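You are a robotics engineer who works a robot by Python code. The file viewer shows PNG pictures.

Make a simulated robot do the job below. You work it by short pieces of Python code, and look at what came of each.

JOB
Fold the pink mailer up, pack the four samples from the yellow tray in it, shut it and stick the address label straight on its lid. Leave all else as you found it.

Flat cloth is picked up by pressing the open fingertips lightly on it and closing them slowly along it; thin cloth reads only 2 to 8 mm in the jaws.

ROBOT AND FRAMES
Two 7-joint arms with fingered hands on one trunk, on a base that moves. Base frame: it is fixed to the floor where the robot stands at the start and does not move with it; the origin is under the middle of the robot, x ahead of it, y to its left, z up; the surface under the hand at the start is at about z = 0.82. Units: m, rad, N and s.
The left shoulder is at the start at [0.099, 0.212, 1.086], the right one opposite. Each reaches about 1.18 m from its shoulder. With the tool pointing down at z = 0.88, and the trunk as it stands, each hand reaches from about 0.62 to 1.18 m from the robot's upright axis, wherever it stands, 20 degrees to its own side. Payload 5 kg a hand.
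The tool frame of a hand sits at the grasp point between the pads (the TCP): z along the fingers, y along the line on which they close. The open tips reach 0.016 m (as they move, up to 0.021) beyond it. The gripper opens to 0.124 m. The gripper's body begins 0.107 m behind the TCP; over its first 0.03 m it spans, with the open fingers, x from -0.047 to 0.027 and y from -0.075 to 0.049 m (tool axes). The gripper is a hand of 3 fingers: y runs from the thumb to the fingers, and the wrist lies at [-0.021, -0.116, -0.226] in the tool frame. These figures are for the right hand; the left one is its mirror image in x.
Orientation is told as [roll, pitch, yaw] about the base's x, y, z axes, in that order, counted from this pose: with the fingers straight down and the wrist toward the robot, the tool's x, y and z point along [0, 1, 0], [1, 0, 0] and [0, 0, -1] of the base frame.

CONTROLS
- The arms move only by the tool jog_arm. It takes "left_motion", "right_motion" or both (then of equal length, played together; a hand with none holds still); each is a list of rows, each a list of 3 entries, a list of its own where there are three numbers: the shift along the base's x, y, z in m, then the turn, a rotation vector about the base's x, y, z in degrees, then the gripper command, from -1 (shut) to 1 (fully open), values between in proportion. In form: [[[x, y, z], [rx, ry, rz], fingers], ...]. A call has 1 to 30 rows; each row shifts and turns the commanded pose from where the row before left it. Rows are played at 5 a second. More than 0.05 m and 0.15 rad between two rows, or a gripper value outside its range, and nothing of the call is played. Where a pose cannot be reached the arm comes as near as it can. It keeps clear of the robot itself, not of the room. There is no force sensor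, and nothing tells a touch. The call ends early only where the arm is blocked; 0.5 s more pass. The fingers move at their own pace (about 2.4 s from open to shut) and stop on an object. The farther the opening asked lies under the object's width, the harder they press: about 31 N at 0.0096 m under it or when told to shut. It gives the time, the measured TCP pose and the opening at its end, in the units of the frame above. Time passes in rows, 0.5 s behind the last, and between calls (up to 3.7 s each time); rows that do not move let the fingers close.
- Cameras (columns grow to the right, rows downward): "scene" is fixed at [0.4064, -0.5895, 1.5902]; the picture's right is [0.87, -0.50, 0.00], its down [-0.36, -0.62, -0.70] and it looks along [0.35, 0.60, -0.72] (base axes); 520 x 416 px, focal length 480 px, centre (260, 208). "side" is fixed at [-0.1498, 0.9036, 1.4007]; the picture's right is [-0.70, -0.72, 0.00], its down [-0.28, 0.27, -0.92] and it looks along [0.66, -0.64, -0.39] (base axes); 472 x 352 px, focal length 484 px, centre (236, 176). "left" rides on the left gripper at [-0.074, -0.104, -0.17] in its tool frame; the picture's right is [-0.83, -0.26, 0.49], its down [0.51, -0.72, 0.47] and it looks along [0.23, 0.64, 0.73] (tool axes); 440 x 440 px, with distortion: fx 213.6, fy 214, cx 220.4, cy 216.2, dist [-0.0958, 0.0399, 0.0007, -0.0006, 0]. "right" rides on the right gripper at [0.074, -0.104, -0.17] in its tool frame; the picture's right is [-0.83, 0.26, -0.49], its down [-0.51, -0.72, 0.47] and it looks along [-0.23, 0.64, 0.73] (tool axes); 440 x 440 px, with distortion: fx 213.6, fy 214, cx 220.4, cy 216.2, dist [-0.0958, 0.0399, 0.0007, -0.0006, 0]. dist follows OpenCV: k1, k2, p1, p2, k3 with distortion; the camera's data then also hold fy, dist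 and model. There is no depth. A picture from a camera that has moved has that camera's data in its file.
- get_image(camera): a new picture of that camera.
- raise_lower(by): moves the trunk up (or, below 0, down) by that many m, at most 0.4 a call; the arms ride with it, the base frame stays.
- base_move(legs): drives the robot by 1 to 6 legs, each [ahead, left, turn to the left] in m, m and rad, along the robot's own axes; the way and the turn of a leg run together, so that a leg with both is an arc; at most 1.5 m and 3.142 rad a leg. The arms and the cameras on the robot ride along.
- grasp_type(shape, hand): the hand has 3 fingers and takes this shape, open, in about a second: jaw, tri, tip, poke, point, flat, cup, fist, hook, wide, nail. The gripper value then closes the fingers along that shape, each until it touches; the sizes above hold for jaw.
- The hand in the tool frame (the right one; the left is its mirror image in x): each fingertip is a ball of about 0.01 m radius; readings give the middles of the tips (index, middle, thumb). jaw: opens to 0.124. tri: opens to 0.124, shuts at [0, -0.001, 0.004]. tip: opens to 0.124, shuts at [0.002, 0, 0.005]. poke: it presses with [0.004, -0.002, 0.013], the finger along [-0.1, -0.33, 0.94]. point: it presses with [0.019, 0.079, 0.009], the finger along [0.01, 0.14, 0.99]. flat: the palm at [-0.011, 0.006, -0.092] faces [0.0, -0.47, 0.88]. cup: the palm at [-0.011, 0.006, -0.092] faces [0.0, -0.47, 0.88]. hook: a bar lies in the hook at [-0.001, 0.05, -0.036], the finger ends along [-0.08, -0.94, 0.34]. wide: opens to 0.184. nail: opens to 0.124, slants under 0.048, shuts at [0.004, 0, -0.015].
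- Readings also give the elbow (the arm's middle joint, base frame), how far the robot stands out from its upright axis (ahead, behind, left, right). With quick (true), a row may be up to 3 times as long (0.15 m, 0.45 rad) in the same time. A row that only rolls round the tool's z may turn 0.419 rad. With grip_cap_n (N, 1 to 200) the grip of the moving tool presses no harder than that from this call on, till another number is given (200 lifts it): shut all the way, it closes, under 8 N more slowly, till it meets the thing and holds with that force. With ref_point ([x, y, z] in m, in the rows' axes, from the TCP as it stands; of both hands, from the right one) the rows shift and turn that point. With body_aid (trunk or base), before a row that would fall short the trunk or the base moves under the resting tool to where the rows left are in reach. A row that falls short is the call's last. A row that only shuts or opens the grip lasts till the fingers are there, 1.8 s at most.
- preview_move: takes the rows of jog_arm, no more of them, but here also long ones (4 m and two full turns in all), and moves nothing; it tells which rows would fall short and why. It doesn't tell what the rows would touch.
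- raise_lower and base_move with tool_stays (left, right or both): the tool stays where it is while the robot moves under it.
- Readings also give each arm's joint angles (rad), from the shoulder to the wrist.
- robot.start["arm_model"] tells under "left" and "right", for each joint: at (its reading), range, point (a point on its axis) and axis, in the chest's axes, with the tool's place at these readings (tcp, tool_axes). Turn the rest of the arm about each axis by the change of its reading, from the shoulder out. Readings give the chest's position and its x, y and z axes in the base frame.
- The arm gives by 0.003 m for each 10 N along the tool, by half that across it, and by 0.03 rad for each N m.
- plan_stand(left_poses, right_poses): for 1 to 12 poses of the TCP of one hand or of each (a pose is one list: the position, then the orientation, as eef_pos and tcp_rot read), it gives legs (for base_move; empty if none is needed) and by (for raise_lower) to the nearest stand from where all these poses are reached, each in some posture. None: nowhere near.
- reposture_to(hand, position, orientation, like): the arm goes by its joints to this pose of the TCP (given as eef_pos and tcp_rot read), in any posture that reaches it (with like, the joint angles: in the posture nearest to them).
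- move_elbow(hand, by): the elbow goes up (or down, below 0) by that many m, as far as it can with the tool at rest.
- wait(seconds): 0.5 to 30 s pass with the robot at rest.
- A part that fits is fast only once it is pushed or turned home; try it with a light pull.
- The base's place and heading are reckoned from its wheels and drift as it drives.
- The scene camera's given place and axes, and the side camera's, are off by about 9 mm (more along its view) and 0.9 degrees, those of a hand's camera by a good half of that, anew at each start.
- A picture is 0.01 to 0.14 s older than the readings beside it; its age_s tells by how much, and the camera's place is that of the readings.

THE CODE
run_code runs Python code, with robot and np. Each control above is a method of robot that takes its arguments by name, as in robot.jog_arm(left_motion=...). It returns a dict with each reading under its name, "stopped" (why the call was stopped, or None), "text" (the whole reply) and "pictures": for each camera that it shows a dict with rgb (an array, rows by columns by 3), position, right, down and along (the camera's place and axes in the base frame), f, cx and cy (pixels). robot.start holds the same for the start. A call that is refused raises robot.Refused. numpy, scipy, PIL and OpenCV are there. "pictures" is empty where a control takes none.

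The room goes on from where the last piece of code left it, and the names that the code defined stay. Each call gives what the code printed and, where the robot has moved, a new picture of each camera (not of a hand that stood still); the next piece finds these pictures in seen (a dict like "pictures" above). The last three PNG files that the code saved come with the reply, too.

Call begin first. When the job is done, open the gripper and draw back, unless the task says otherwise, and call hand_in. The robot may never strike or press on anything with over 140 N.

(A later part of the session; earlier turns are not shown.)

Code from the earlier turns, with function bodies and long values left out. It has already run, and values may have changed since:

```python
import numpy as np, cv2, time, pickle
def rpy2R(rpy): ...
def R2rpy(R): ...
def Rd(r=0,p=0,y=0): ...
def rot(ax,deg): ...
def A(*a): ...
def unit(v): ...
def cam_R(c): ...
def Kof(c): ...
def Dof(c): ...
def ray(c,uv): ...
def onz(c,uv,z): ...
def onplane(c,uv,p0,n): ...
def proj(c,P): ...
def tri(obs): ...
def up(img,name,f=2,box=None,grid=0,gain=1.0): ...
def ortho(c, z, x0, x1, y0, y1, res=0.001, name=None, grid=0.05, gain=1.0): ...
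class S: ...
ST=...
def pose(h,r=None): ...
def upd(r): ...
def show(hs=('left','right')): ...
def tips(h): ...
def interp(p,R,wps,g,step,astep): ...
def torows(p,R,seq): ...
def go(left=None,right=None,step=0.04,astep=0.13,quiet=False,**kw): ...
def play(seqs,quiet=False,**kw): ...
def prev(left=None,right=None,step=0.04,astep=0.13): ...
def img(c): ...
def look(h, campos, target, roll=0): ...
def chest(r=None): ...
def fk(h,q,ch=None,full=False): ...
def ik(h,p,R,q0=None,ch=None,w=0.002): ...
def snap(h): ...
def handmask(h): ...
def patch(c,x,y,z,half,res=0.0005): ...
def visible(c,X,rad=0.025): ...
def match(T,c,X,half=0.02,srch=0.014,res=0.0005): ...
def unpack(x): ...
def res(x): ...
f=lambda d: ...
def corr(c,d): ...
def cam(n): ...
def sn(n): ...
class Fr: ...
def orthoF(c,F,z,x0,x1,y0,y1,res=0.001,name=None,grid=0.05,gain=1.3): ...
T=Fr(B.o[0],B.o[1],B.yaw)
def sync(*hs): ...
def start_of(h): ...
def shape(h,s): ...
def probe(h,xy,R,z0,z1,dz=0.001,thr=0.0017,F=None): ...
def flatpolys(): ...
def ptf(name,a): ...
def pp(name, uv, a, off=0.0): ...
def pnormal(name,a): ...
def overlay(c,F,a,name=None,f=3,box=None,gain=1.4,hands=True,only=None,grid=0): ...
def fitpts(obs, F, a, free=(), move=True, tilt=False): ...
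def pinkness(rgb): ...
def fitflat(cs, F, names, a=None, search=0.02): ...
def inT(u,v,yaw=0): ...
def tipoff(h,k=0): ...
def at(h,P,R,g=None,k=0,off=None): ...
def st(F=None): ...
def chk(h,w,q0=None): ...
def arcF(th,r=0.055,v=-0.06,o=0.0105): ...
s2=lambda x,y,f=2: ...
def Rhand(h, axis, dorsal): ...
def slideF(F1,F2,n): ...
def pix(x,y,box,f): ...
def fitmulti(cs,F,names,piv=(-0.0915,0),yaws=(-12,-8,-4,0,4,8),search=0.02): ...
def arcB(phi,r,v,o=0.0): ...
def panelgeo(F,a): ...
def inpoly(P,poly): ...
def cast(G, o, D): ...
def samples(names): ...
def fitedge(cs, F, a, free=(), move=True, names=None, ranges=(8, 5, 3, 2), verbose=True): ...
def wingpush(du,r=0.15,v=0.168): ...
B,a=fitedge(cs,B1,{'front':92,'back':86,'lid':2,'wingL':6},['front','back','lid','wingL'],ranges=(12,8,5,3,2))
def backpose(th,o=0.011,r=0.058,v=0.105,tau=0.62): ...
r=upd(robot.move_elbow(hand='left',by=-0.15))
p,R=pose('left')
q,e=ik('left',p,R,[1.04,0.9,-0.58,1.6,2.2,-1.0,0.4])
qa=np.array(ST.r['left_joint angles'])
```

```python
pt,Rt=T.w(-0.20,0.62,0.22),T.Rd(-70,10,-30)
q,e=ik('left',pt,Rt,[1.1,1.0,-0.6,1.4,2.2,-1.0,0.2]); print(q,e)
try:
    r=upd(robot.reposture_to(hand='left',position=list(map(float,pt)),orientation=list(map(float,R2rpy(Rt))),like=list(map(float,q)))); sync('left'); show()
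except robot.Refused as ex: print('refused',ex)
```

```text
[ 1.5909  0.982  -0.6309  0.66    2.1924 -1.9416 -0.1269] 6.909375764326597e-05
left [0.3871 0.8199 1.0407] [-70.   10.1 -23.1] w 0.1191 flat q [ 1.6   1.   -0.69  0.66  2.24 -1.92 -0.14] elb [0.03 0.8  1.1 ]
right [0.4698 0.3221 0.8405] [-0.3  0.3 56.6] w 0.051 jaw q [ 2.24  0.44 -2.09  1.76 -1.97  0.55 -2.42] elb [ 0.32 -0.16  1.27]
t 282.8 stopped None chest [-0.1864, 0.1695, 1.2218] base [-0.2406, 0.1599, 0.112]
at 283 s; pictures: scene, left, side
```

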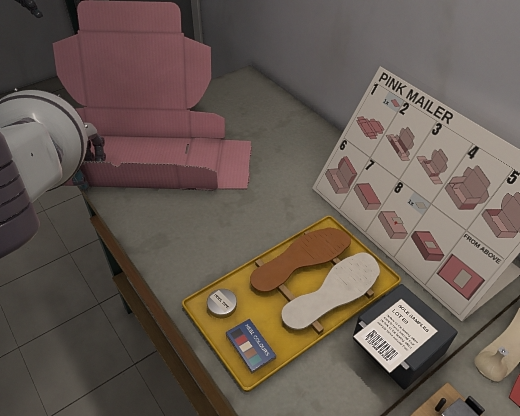

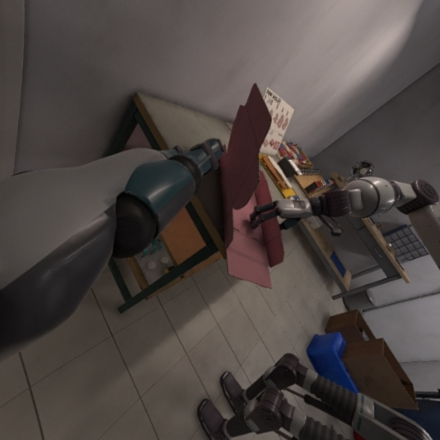

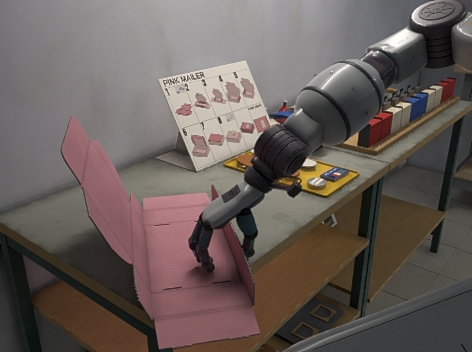

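```python
st(B)
cs=[cam('scene'),cam('side'),cam('left')]
B,a=fitedge(cs,B,a,['front','back','lid','wingL','wingR'],ranges=(8,5,3,2))
go(left=[backpose(70,0.035,0.06,0.27)],quiet=True); go(left=[backpose(68,0.028)],step=0.025,quiet=True); show(['left'])
go(left=[backpose(68)]+[backpose(t) for t in range(74,129,6)],step=0.02,quiet=True); st(B)
cs=[cam('scene'),cam('side'),cam('left')]
B1,a1=fitedge(cs,B,dict(a,back=120,lid=0),['back','lid','wingL'],ranges=(14,12,8,5,3,2))
overlay(cs[1],B1,a1,'a.png',3)
```

```text
left flat tips [[348.9, 304.2, 223.7], [355.2, 298.6, 191.1], [356.0, 346.7, 274.7]] dev [0. 0. 0.]
right jaw tips [[-34.2, 90.9, 14.0], [-34.0, 67.2, 14.4], [-105.6, 83.4, 15.2]] dev [ 3.5 -1.3  8. ]
T [-68.7 117.6] 51.14 {'front': (92.3, 131), 'back': (69.5, 91), 'lid': (-4.0, 10), 'wingL': (3.5, 47), 'wingR': (-0.4, 73)} n 882 med 0.48
left [0.4574 0.5527 0.9331] [-118.4   20.2  -29.5] w 0.1191 flat q [ 1.    0.65 -0.25  1.13  2.41 -1.49  0.56] elb [-0.01  0.69  0.88]
t 286.5 stopped None chest [-0.1836, 0.1698, 1.2193] base [-0.2405, 0.1598, 0.112]
left flat tips [[52.9, 106.8, 85.3], [72.8, 101.5, 56.6], [41.5, 149.6, 135.6]] dev [ 1.6 -1.7 -0.7]
right jaw tips [[-34.4, 90.8, 15.2], [-34.1, 66.5, 14.6], [-105.6, 83.2, 15.4]] dev [ 3.3 -1.3  8.2]
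T [-69.2 118.7] 51.26 {'back': (120.8, 30), 'lid': (1.4, 9), 'wingL': (2.4, 23)} n 721 med 0.5
at 289 s; pictures: scene, left, side, a.png
```

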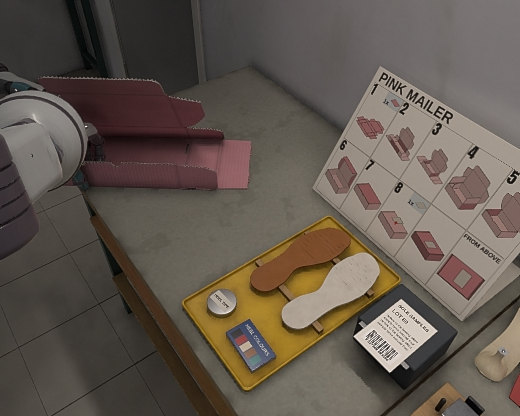

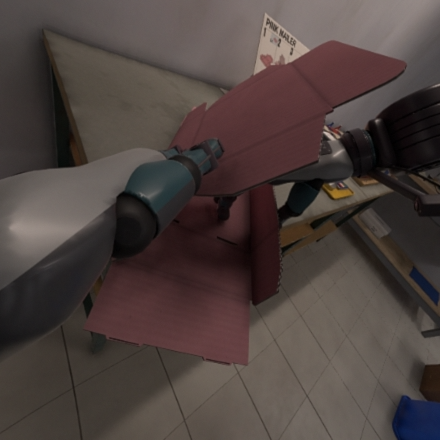

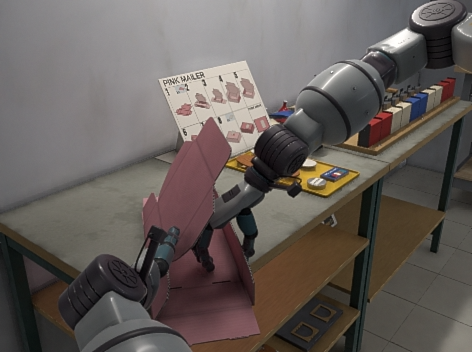

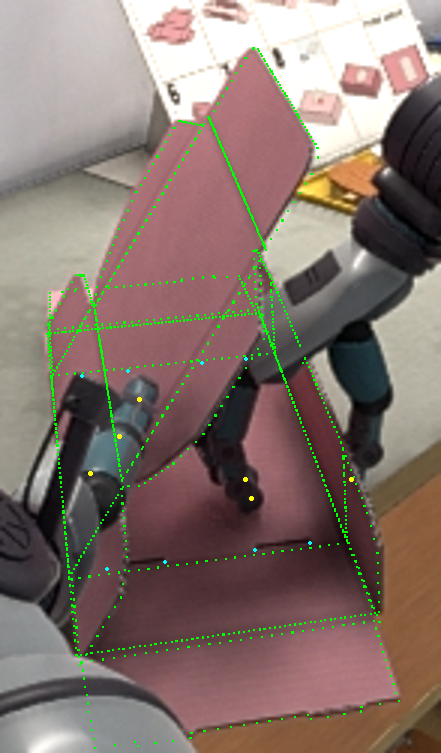

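```python
go(left=[backpose(t) for t in (132,135,138)],step=0.02,quiet=True); st(B)
cs=[cam('scene'),cam('side'),cam('left')]
B1,a1=fitedge(cs,B1,dict(a,back=130,lid=0),['back','lid','wingL'],ranges=(12,8,5,3,2))
go(left=[backpose(t) for t in range(132,79,-6)]+[backpose(84,0.016,0.06,0.26)],step=0.025,quiet=True)
cs=[cam('scene'),cam('side'),cam('left')]
B,a=fitedge(cs,B1,dict(a,back=87,lid=1),['front','back','lid','wingL','wingR'],ranges=(12,8,5,3,2))
overlay(cs[1],B,a,'a.png',3)
```

```text
left flat tips [[37.0, 108.6, 75.7], [58.7, 103.3, 49.2], [16.2, 151.4, 122.9]] dev [ 4.6 -2.3  0.1]
right jaw tips [[-34.5, 90.6, 14.3], [-33.9, 67.1, 14.8], [-105.5, 83.7, 15.5]] dev [ 3.5 -0.8  8.4]
T [-69.3 117.9] 51.61 {'back': (132.0, 57), 'lid': (-0.9, 10), 'wingL': (0.2, 29)} n 761 med 0.49
T [-68.6 119.2] 51.06 {'front': (91.1, 118), 'back': (89.6, 96), 'lid': (6.9, 75), 'wingL': (6.3, 63), 'wingR': (3.4, 77)} n 908 med 0.49
at 294 s; pictures: scene, left, side, a.png
```

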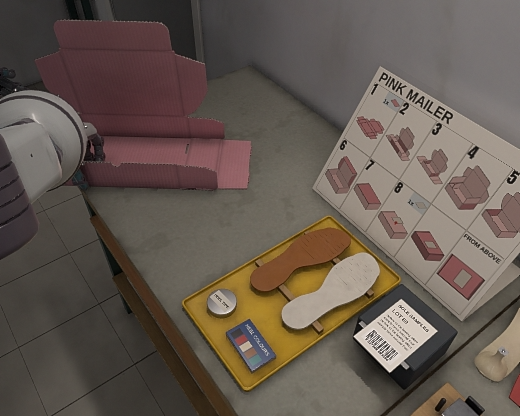

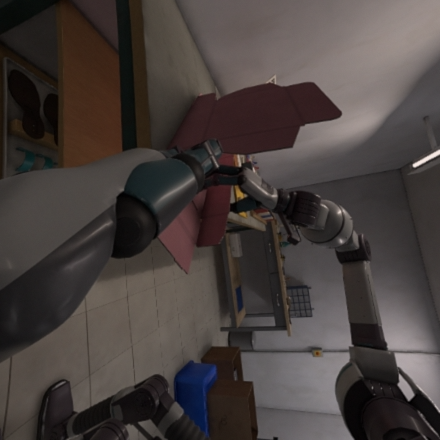

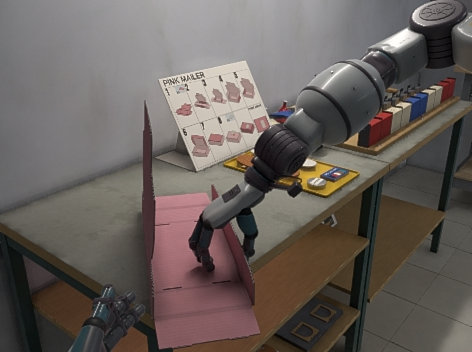

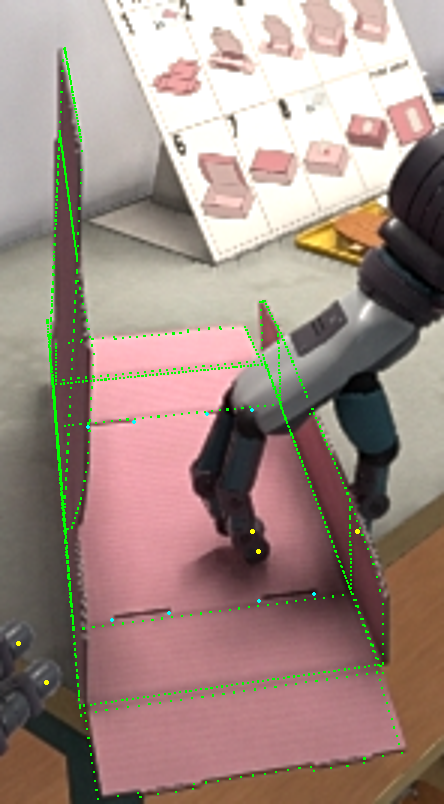

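```python
RR=B.Rd(0,2,0)
go(right=[(B.w(-0.0725,0.085,0.03),RR),(B.w(-0.06,0.015,0.03),RR,0.25)],step=0.02,quiet=True)
go(right=[(None,None,0.25),(B.w(-0.055,0.015,0.024),RR),(B.w(-0.055,0.015,0.010),RR)],step=0.005,quiet=True); st(B)
def earpt(phi,fb,s,r=0.068,o=0.011,z=0.024):
    t=np.radians(phi); return A(fb*(0.0915-r*np.sin(t)+o*np.cos(t)),s*(0.132+r*np.cos(t)+o*np.sin(t)),z)
def sideR(h,tau,slope,s):
    ax=A(-np.sin(np.radians(tau))*np.cos(np.radians(slope)),-s*np.cos(np.radians(tau))*np.cos(np.radians(slope)),-np.sin(np.radians(slope)))
    return B.R@Rhand(h,ax,A(1,0,0))
RL=sideR('left',20,15,1)
q=None
for fb in (1,-1):
    for ph in (0,70,135): q=chk('left',at('left',B.w(earpt(ph,fb,1)),RL,k=1),q)
go(left=[at('left',B.w(0.125,0.25,0.04),RL,k=1),at('left',B.w(earpt(0,1,1,o=0.026)),RL,k=1)],step=0.025,quiet=True); st(B)
go(left=[at('left',B.w(earpt(ph,1,1)),RL,k=1) for ph in range(0,131,10)],step=0.02,quiet=True); st(B)
cs=[cam('scene'),cam('side'),cam('left')]
overlay(cs[1],B,dict(a,ebL=130),'a.png',3.5)
```

```text
left flat tips [[121.3, 264.9, 93.5], [108.6, 260.1, 61.7], [148.6, 305.9, 135.3]] dev [ 1.3 -1.3 -0.6]
right jaw tips [[-6.1, 20.7, 12.6], [-6.8, -2.4, 13.2], [-103.6, 15.4, 16.0]] dev [ 1.1 -0.9  8.5]
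left e 0.0000 [ 0.56  0.9  -0.07  1.71  2.16 -1.1   0.36] elbow [-0.77  0.62  0.09] wrist [-0.33  0.58  0.1 ]
left e 0.0000 [ 0.54  0.87 -0.13  1.86  2.07 -0.97  0.46] elbow [-0.78  0.61  0.07] wrist [-0.35  0.5   0.1 ]
left e 0.0000 [ 0.73  0.78 -0.26  1.76  1.97 -0.97  0.52] elbow [-0.71  0.58  0.05] wrist [-0.29  0.46  0.1 ]
left e 0.0000 [ 0.29  0.86 -0.08  2.18  1.91 -0.8   0.57] elbow [-0.86  0.61  0.07] wrist [-0.46  0.42  0.1 ]
left e 0.0000 [ 0.46  0.84 -0.12  2.    1.96 -0.9   0.54] elbow [-0.8   0.6   0.06] wrist [-0.39  0.45  0.1 ]
left e 0.0000 [ 0.65  0.75 -0.26  1.92  1.85 -0.89  0.63] elbow [-0.74  0.57  0.04] wrist [-0.33  0.41  0.1 ]
left flat tips [[119.6, 203.5, 58.0], [118.1, 198.0, 23.9], [125.9, 246.8, 105.5]] dev [ 1.1 -1.3 -1.1]
right jaw tips [[-5.0, 21.0, 13.0], [-8.9, -3.6, 12.9], [-101.5, 14.7, 14.9]] dev [ 1.3 -1.3  8.2]
left flat tips [[34.4, 101.1, 59.8], [32.9, 95.6, 25.7], [40.7, 144.4, 107.3]] dev [ 1.1 -0.4  0.7]
right jaw tips [[-4.6, 21.9, 12.9], [-8.4, -4.1, 13.6], [-104.1, 15.4, 15.2]] dev [ 1.1 -1.3  7.7]
at 303 s; pictures: scene, right, left, side, a.png
```

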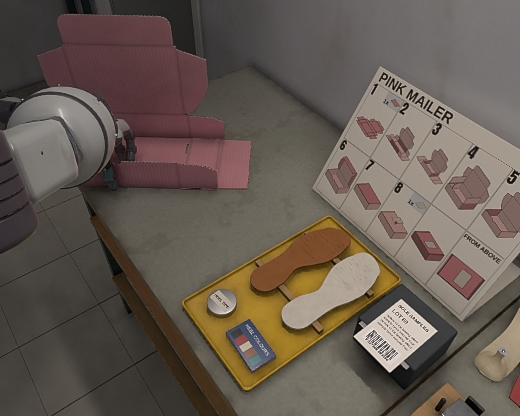

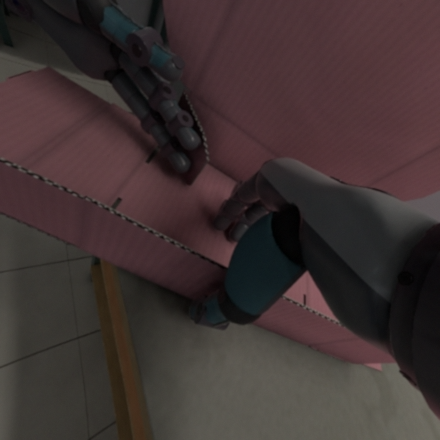

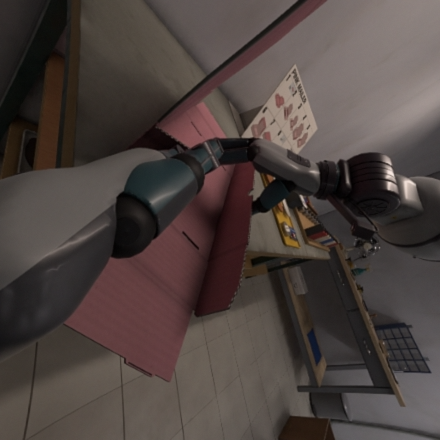

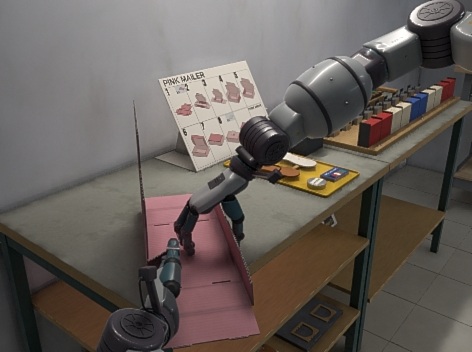

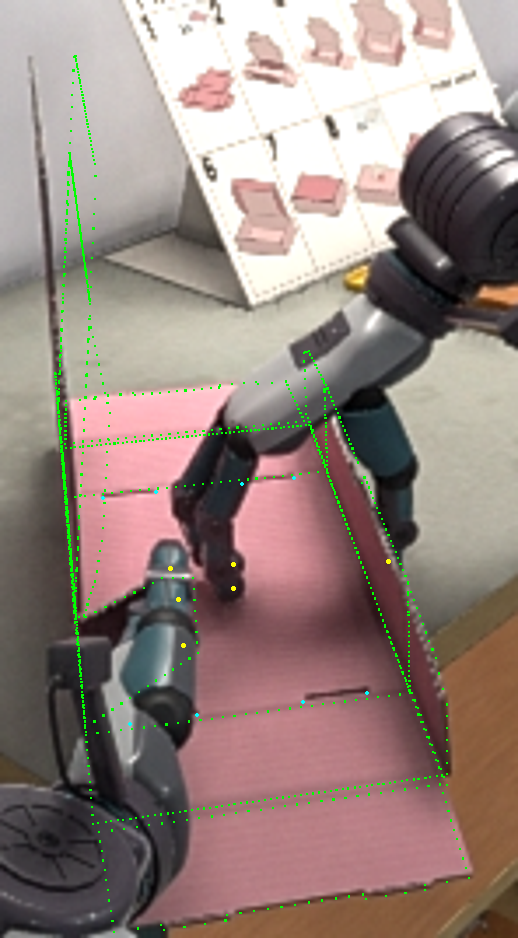

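```python
cs=[cam('scene'),cam('side'),cam('left'),cam('right')]
B1,a1=fitedge(cs,B,dict(a,back=87,lid=3,ebL=130),['front','back','lid','wingL','ebL'],ranges=(12,8,5,3,2))
overlay(cs[3],B1,a1,'a.png',3,(100,30,300,230))
go(left=[at('left',B.w(earpt(ph,1,1)),RL,k=1) for ph in range(120,69,-10)]+[at('left',B.w(0.0,0.25,0.04),RL,k=1)],step=0.02,quiet=True)
cs=[cam('scene'),cam('side'),cam('left'),cam('right')]
B,a=fitedge(cs,B1,dict(a1,ebL=88),['front','back','lid','wingL','ebL'],ranges=(12,8,5,3,2))
overlay(cs[3],B,a,'b.png',3,(50,0,300,230)); overlay(cs[1],B,a,'c.png',3.5)
```

```text
T [-69.4 117.1] 51.25 {'front': (97.1, 162), 'back': (88.4, 83), 'lid': (2.2, 73), 'wingL': (3.6, 63), 'ebL': (130.8, 19)} n 941 med 0.47
T [-69.3 117.5] 51.22 {'front': (95.4, 159), 'back': (86.3, 72), 'lid': (2.9, 14), 'wingL': (3.2, 46), 'ebL': (89.3, 73)} n 915 med 0.46
at 306 s; pictures: scene, left, side, a.png, b.png, c.png
```

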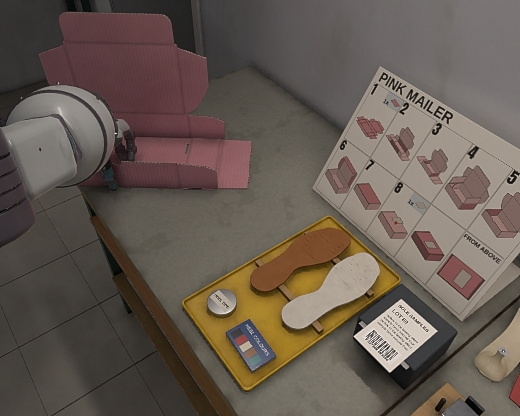

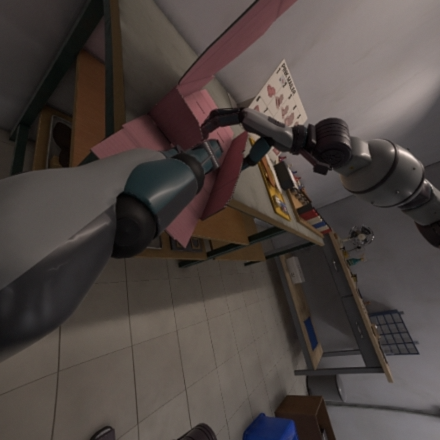

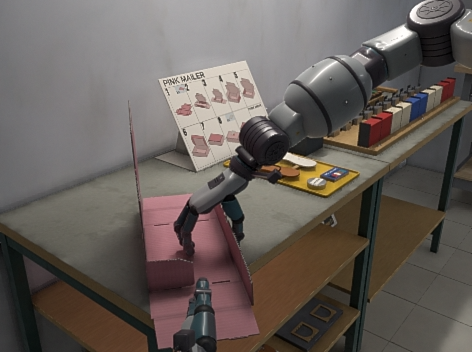

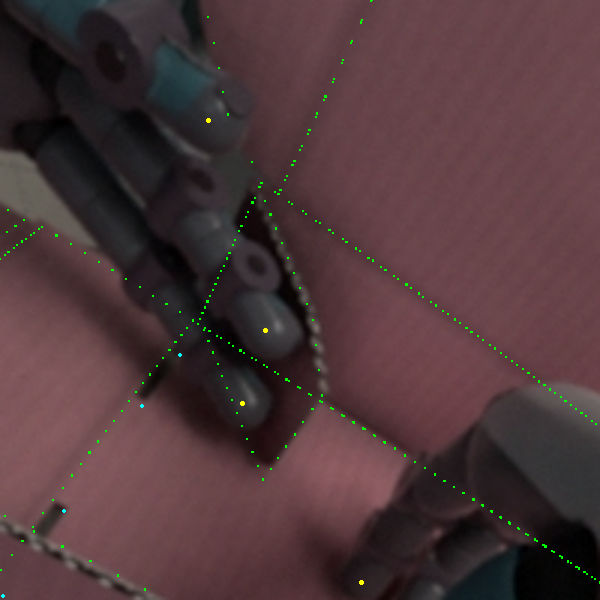

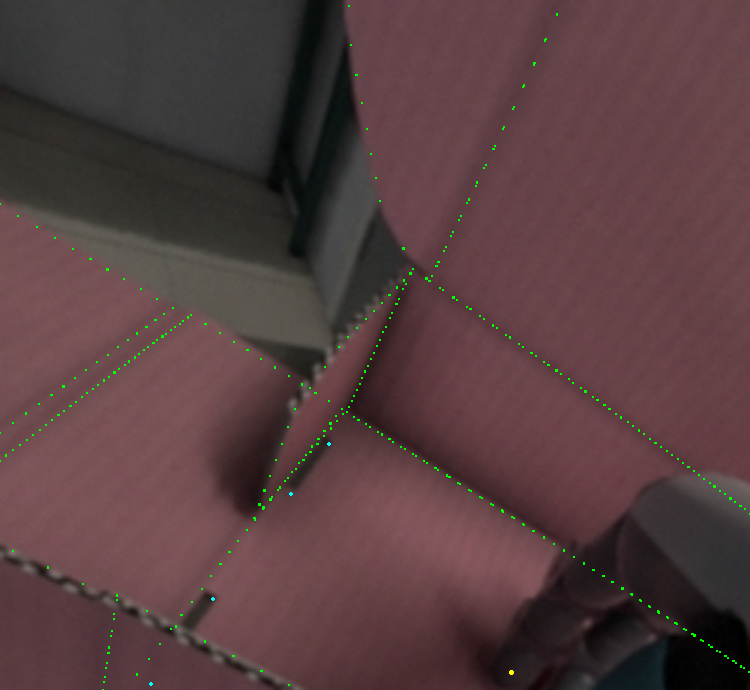

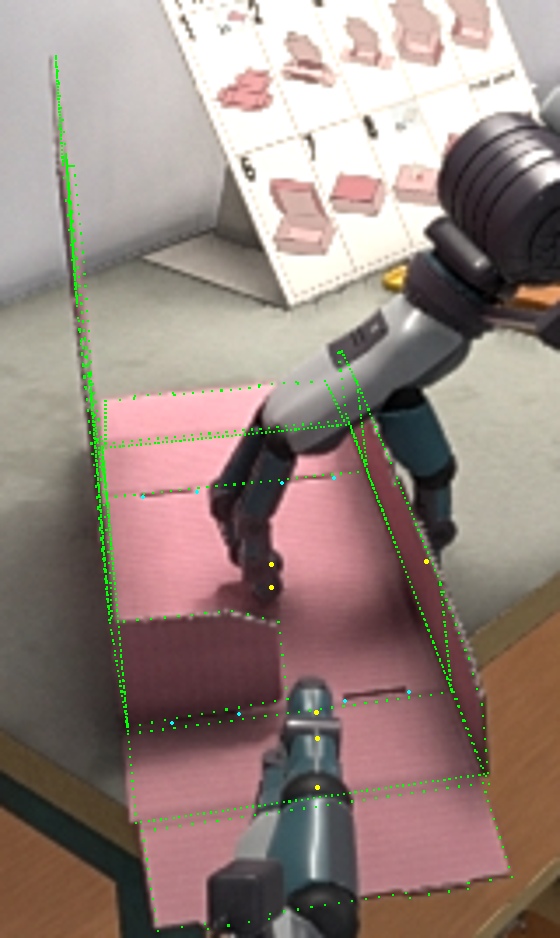

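```python
go(right=[(B.w(-0.057,0.015,0.024),RR),(B.w(-0.060,0.010,0.024),RR),(B.w(-0.060,0.010,0.010),RR)],step=0.006,quiet=True)
RL=sideR('left',10,15,1)
go(left=[at('left',B.w(-0.06,0.26,0.035),RL,k=1),at('left',B.w(-0.122,0.245,0.03),RL,k=1),at('left',B.w(earpt(0,-1,1,o=0.03,r=0.072)),RL,k=1)],step=0.025,quiet=True); st(B)
go(left=[at('left',B.w(earpt(ph,-1,1,r=0.070)),RL,k=1) for ph in list(range(0,131,10))+[132]],step=0.02,quiet=True); st(B)
cs=[cam('scene'),cam('side'),cam('left'),cam('right')]
B1,a1=fitedge(cs,B,dict(a,front=90,efL=130),['front','back','efL'],ranges=(12,8,5,3,2))
go(left=[at('left',B.w(earpt(ph,-1,1)),RL,k=1) for ph in range(120,69,-10)]+[at('left',B.w(-0.02,0.30,0.05),RL,k=1)],step=0.02,quiet=True)
cs=[cam('scene'),cam('side'),cam('left'),cam('right')]
B,a=fitedge(cs,B1,dict(a1,efL=90),['front','back','lid','wingL','ebL','efL'],ranges=(12,8,5,3,2))
overlay(cs[3],B,a,'b.png',3,(0,0,300,260)); overlay(cs[1],B,a,'c.png',3.5)
```

```text
left flat tips [[-122.9, 209.6, 57.8], [-120.7, 202.6, 23.3], [-125.7, 253.6, 105.0]] dev [ 1.3 -0.9 -0.8]
right jaw tips [[-6.9, 16.0, 12.5], [-9.5, -8.3, 12.4], [-107.1, 10.7, 15.6]] dev [ 3.1 -1.1  7.9]
left flat tips [[-33.7, 99.3, 58.3], [-30.9, 91.3, 24.5], [-36.6, 143.3, 105.5]] dev [ 1.  -0.7 -0.5]
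right jaw tips [[-10.6, 14.5, 12.5], [-10.3, -9.6, 12.6], [-108.4, 10.2, 15.4]] dev [ 1.8 -1.6  7.7]
T [-69.4 117.1] 51.32 {'front': (90.5, 151), 'back': (86.1, 75), 'efL': (128.7, 25)} n 818 med 0.47
T [-69.6 118.2] 51.24 {'front': (90.6, 150), 'back': (86.3, 69), 'lid': (2.8, 15), 'wingL': (2.6, 62), 'ebL': (90.4, 80), 'efL': (90.5, 52)} n 949 med 0.46
at 316 s; pictures: scene, right, left, side, b.png, c.png
```

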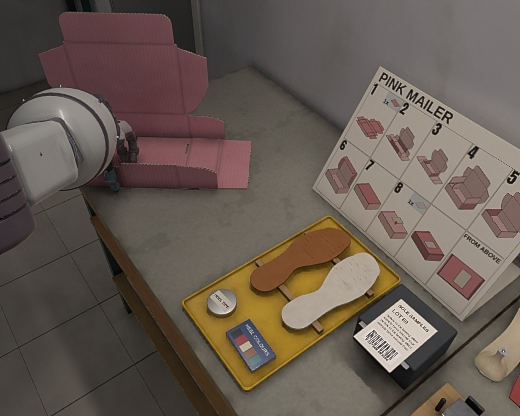

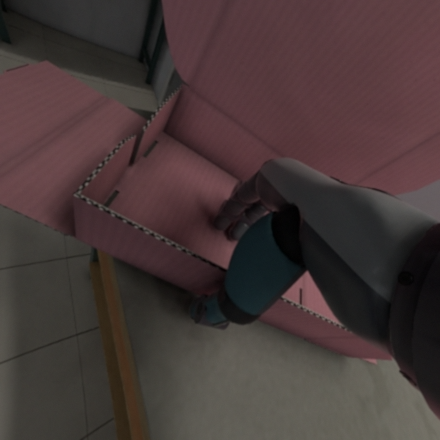

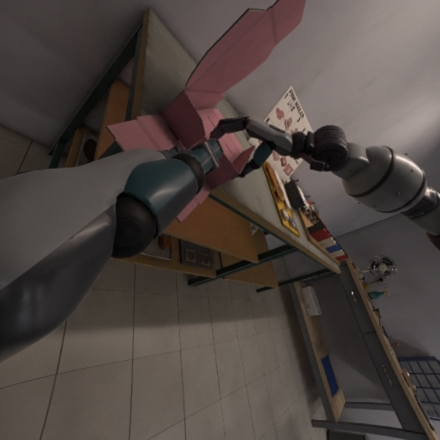

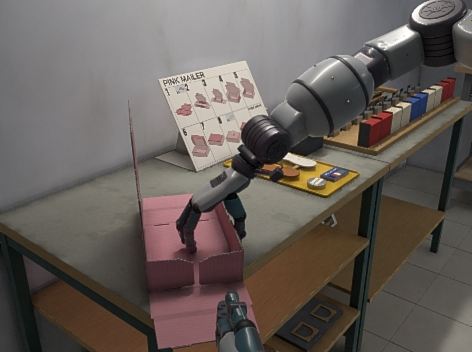

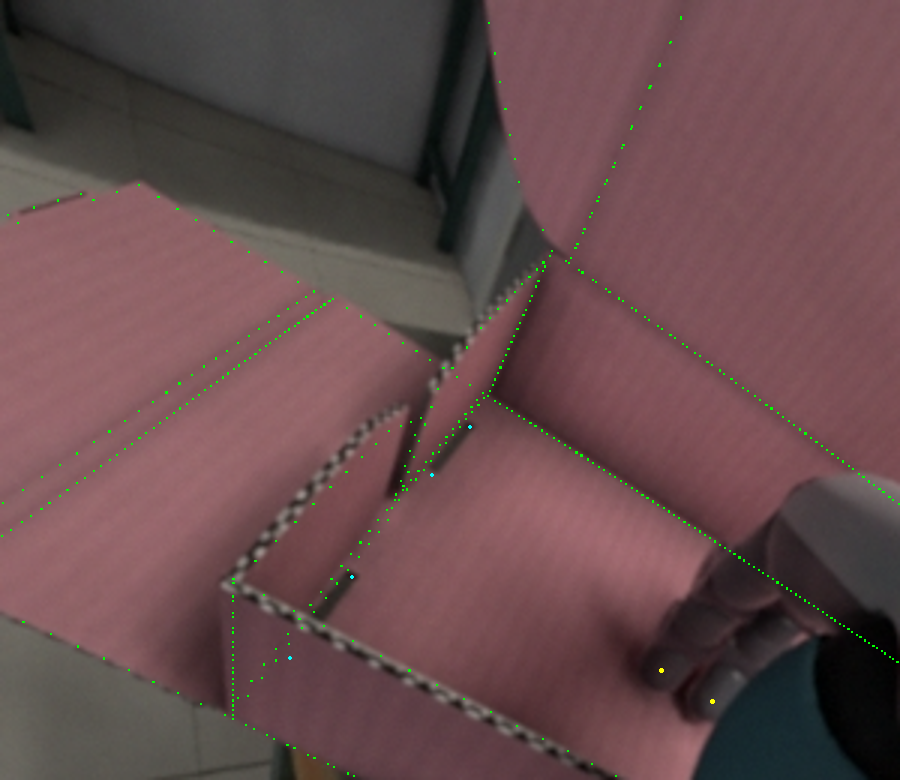

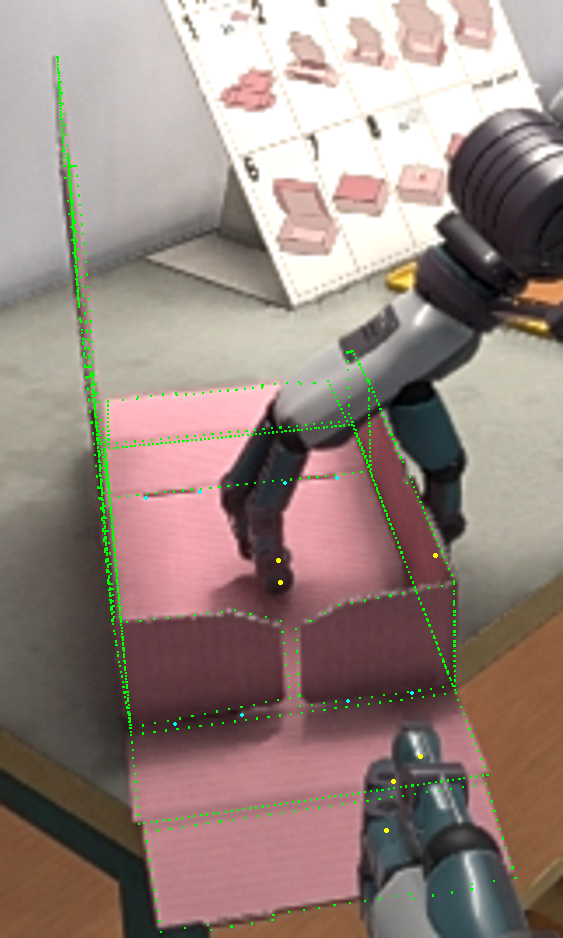

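```python
go(left=[at('left',B.w(earpt(70,-1,1)),RL,k=1)],quiet=True)
go(left=[at('left',B.w(earpt(ph,-1,1,r=0.070)),RL,k=1) for ph in (85,100,115,125,132,138,138,125,105,85,70)]+[at('left',B.w(-0.02,0.33,0.06),RL,k=1)],step=0.025,quiet=True)
cs=[cam('scene'),cam('side'),cam('right')]
B,a=fitedge(cs,B,a,['front','back','lid','ebL','efL'],ranges=(5,3,2))
overlay(cs[2],B,a,'b.png',4,(40,80,200,260))
go(right=[(B.w(-0.059,0.010,0.026),RR),(B.w(-0.059,-0.045,0.026),RR),(B.w(-0.059,-0.045,0.010),RR)],step=0.008,quiet=True)
RL=B.Rd(0,-12,-108)
q=None
for P_ in ((0.012,0.34,-0.035),(0.012,0.265,-0.035),(0.012,0.13,0.14),(0.012,0.075,0.085)): q=chk('left',at('left',B.w(P_),RL,k=1),q)
print(T.l(B.w(0.012,0.265,0)))
go(left=[at('left',B.w(0.012,0.335,0.08),RL,k=1)],quiet=True); show(['left'])
go(left=[at('left',B.w(0.012,0.33,-0.037),RL,k=1),at('left',B.w(0.012,0.262,-0.037),RL,k=1)],step=0.025,quiet=True); st(B); show(['left'])
```

```text
T [-70.4 117.2] 51.13 {'front': (90.0, 93), 'back': (85.1, 51), 'lid': (4.2, 3), 'ebL': (91.1, 47), 'efL': (92.4, 40)} n 583 med 0.42
left e 0.0000 [ 0.01  1.03  0.19  1.98  1.7  -0.89 -1.02] elbow [-0.91  0.66  0.18] wrist [-0.48  0.58  0.11]
left e 0.0000 [ 0.29  0.98 -0.02  1.94  1.56 -0.93 -0.88] elbow [-0.85  0.65  0.14] wrist [-0.42  0.53  0.11]
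left e 0.0000 [ 0.83  0.9  -0.22  1.98  1.43 -1.21 -0.49] elbow [-0.69  0.62  0.13] wrist [-0.31  0.45  0.29]
left e 0.0000 [ 0.89  0.78 -0.32  1.86  1.33 -1.17 -0.54] elbow [-0.66  0.58  0.1 ] wrist [-0.27  0.41  0.23]
[-0.2692  0.2929  0.    ]
left [0.2082 0.6098 0.8501] [  0.4 -11.8 -50.8] w 0.119 flat q [ 0.02  1.04  0.4   2.12  1.69 -1.07 -0.83] elb [-0.32  0.79  1.  ]
t 328.7 stopped None chest [-0.189, 0.1693, 1.2344] base [-0.2406, 0.1599, 0.112]
left flat tips [[-13.0, 285.9, -34.4], [11.6, 261.2, -37.7], [-29.0, 346.2, -17.8]] dev [ 0.5 -0.7  0. ]
right jaw tips [[-9.2, -40.9, 13.7], [-8.3, -63.5, 13.9], [-107.0, -45.2, 16.9]] dev [ 2.2 -2.1  9.4]
left [0.2698 0.5713 0.7334] [  0.2 -11.6 -50.6] w 0.119 flat q [ 0.3   0.93 -0.    1.94  1.52 -0.98 -0.88] elb [-0.25  0.76  0.94]
t 330.8 stopped None chest [-0.1887, 0.1691, 1.2344] base [-0.2406, 0.1599, 0.112]
at 331 s; pictures: scene, right, left, side, b.png
```

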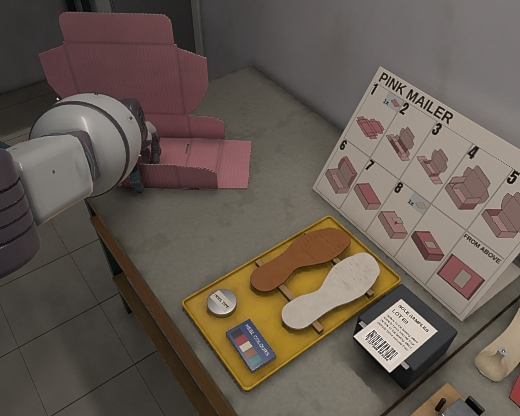

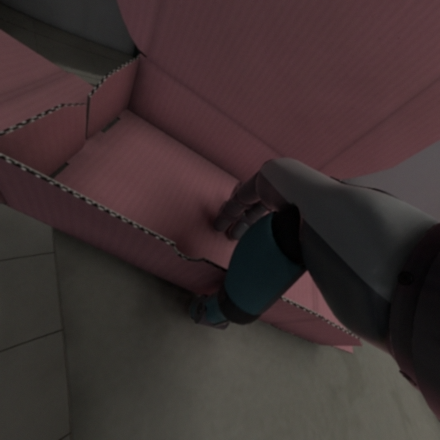

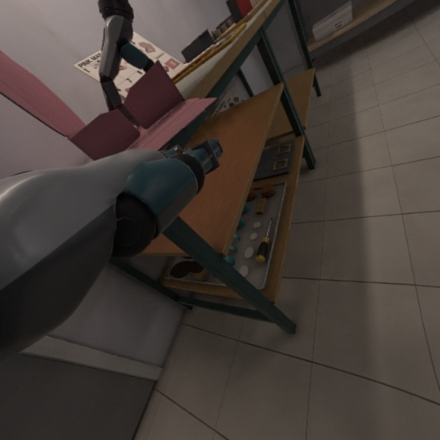

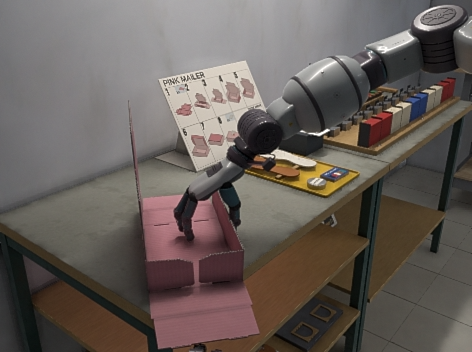

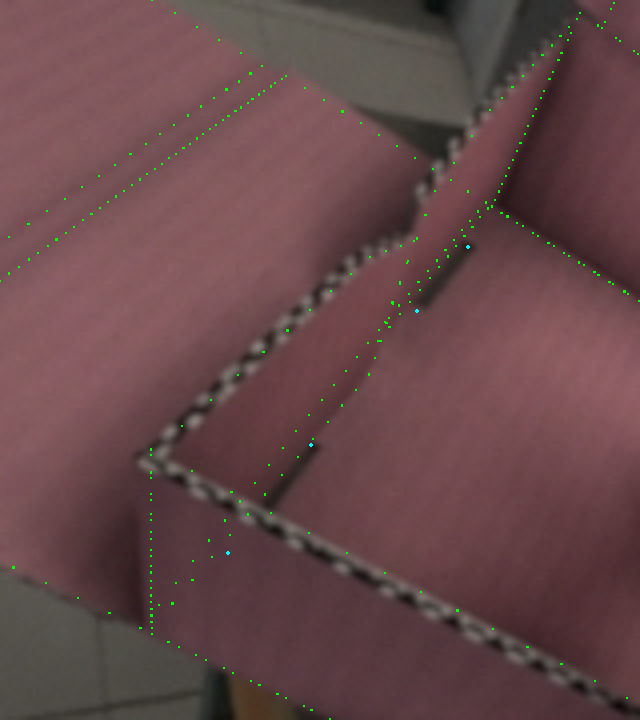

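```python
def sp(x,z,u=0.012,s=1): return B.w(u,s*(0.1345-x),z)
def arcS(psi,r=0.126,o=0.011):
    t=np.radians(psi); return (-r*np.cos(t)-o*np.sin(t),0.0015+r*np.sin(t)-o*np.cos(t))
go(left=[at('left',sp(*arcS(p)),RL,k=1) for p in range(-6,67,8)],step=0.025,quiet=True)
c1=cam('right')
go(left=[at('left',sp(*arcS(p)),RL,k=1) for p in range(72,105,8)],step=0.025,quiet=True); st(B)
cs=[cam('scene'),cam('side'),cam('left'),cam('right')]
B1,a1=fitedge(cs,B,dict(a,sideL=88,stripL=18,inL=18),['front','back','lid','sideL','inL'],ranges=(14,12,8,5,3,2))
overlay(cs[3],B1,a1,'a.png',3,(0,0,260,260)); overlay(cs[2],B1,a1,'b.png',2.5)
```

```text
left flat tips [[-13.0, 139.1, 129.1], [11.3, 113.9, 127.8], [-29.0, 199.6, 145.3]] dev [ 0.6 -0.5 -0.5]
right jaw tips [[-7.3, -38.8, 12.9], [-7.0, -62.7, 12.9], [-106.0, -44.1, 15.3]] dev [ 3.2 -0.9  7.7]
T [-70.1 118.9] 51.18 {'front': (88.3, 78), 'back': (86.2, 51), 'lid': (3.1, 5), 'sideL': (91.4, 39), 'inL': (16.2, 41)} n 625 med 0.47
at 335 s; pictures: scene, left, side, a.png, b.png
```

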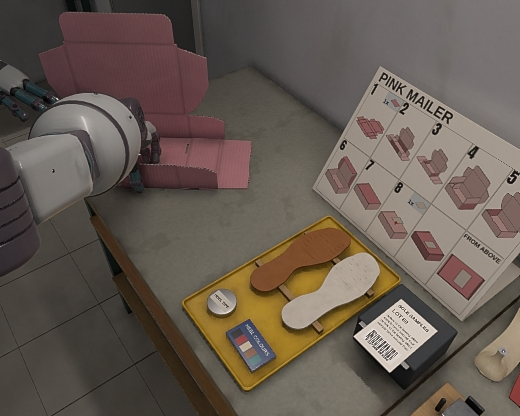

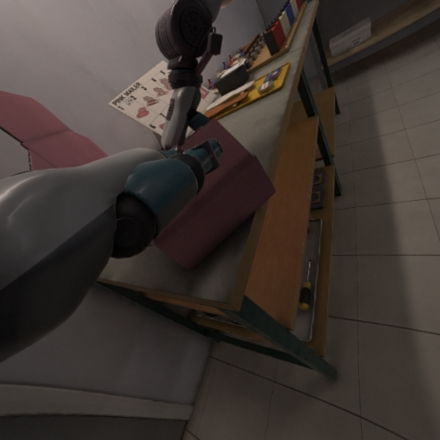

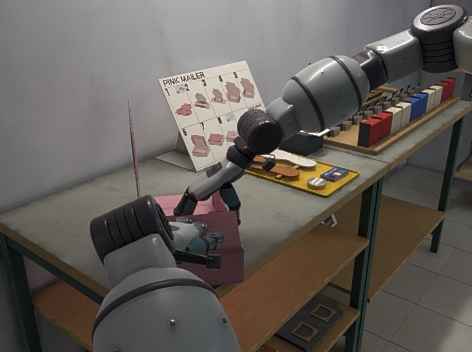

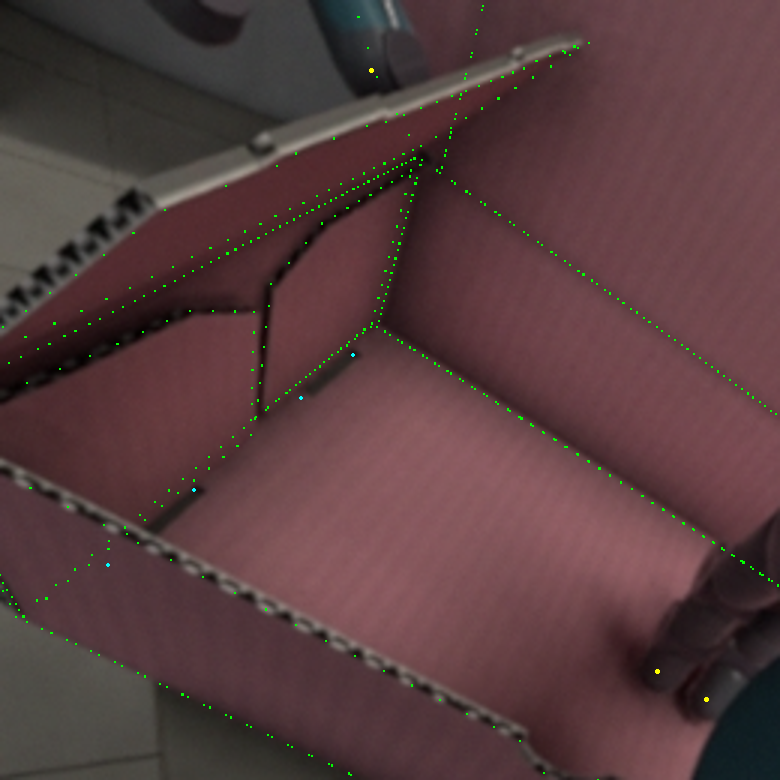

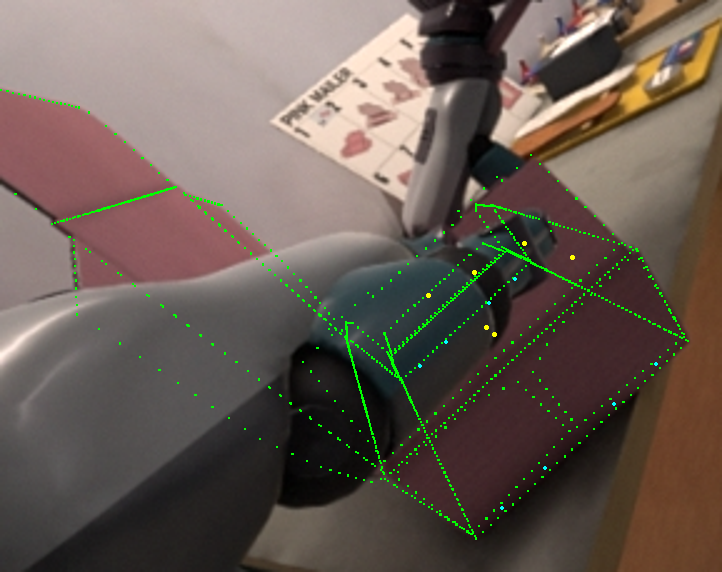

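```python
def flap(beta,d=0.05,o=0.0115):
    t=np.radians(beta); h=np.radians(beta/2)
    x0,z0=0.007*np.sin(h),0.076+0.007*np.cos(h)
    return (x0+d*np.sin(t)-o*np.cos(t),z0+d*np.cos(t)+o*np.sin(t))
go(left=[at('left',sp(*flap(b,0.047)),RL,k=1) for b in range(45,101,9)],step=0.015,quiet=True); st(B)
cs=[cam('scene'),cam('side'),cam('left'),cam('right')]
B1,a1=fitedge(cs,B,dict(a,sideL=84,stripL=50,inL=50),['front','back','sideL','inL'],ranges=(14,12,8,5,3,2))
overlay(cs[3],B1,a1,'a.png',3,(0,0,260,260)); overlay(cs[2],B1,a1,'b.png',2.5)
```

```text
left flat tips [[-12.4, 105.4, 88.5], [12.4, 80.8, 84.8], [-28.4, 166.0, 104.3]] dev [ 0.9 -1.3  2. ]
right jaw tips [[-6.4, -38.3, 12.4], [-7.1, -62.8, 12.9], [-106.1, -44.2, 15.3]] dev [ 3.  -1.   7.7]
T [-70.6 119.2] 51.14 {'front': (89.9, 108), 'back': (85.6, 36), 'sideL': (88.4, 54), 'inL': (42.5, 39)} n 647 med 0.5
at 337 s; pictures: scene, left, side, a.png, b.png
```

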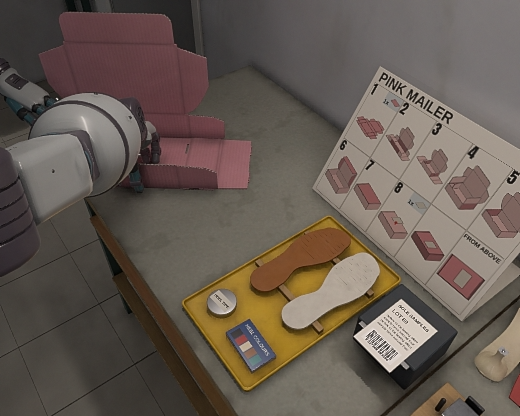

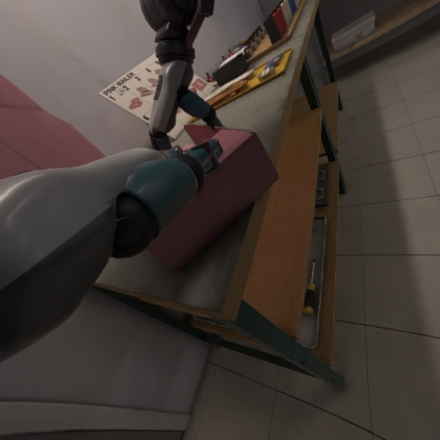

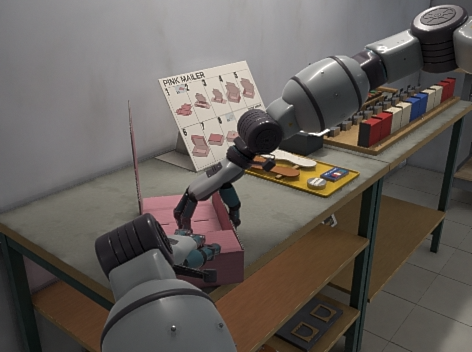

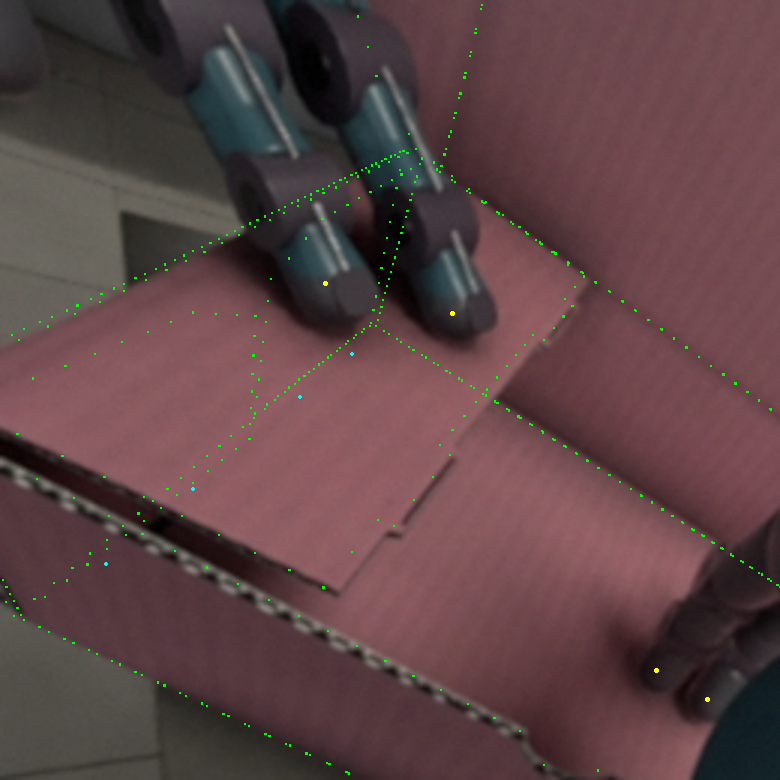

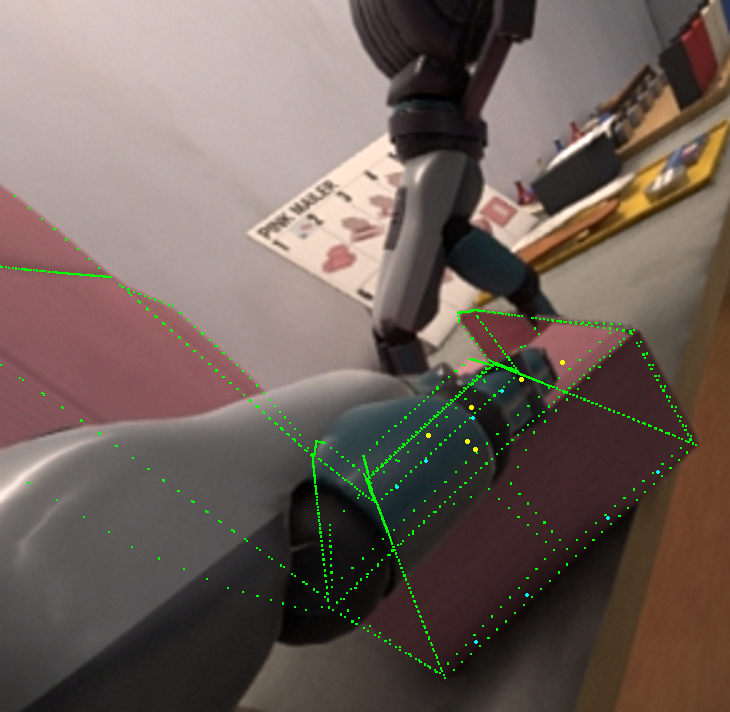

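```python
go(left=[at('left',sp(*flap(b,0.047)),RL,k=1) for b in (85,70,55,40)]+[at('left',sp(*arcS(p)),RL,k=1) for p in (100,90,80,70,62)]+[at('left',sp(-0.11,0.14),RL,k=1)],step=0.025,quiet=True)
cs=[cam('scene'),cam('side'),cam('left'),cam('right')]
B,a=fitedge(cs,B,dict(a,sideL=58,stripL=22,inL=22),['front','back','sideL','inL'],ranges=(20,14,12,8,5,3,2))
overlay(cs[3],B,a,'a.png',3,(0,0,260,260)); overlay(cs[2],B,a,'b.png',2.5)
shape('left','jaw'); go(left=[(None,None,0.3),(None,None,0.3)],quiet=True); print(ST.r['left_fingertips'],ST.r['left_width'])
```

```text
T [-69.4 118.4] 51.21 {'front': (89.6, 67), 'back': (85.3, 41), 'sideL': (63.8, 44), 'inL': (33.4, 41)} n 663 med 0.49
[[-0.008, 0.05, 0.0053], [0.0158, 0.0498, 0.0054], [-0.0001, -0.0509, 0.0043]] 0.0815
at 343 s; pictures: scene, left, side, a.png, b.png
```

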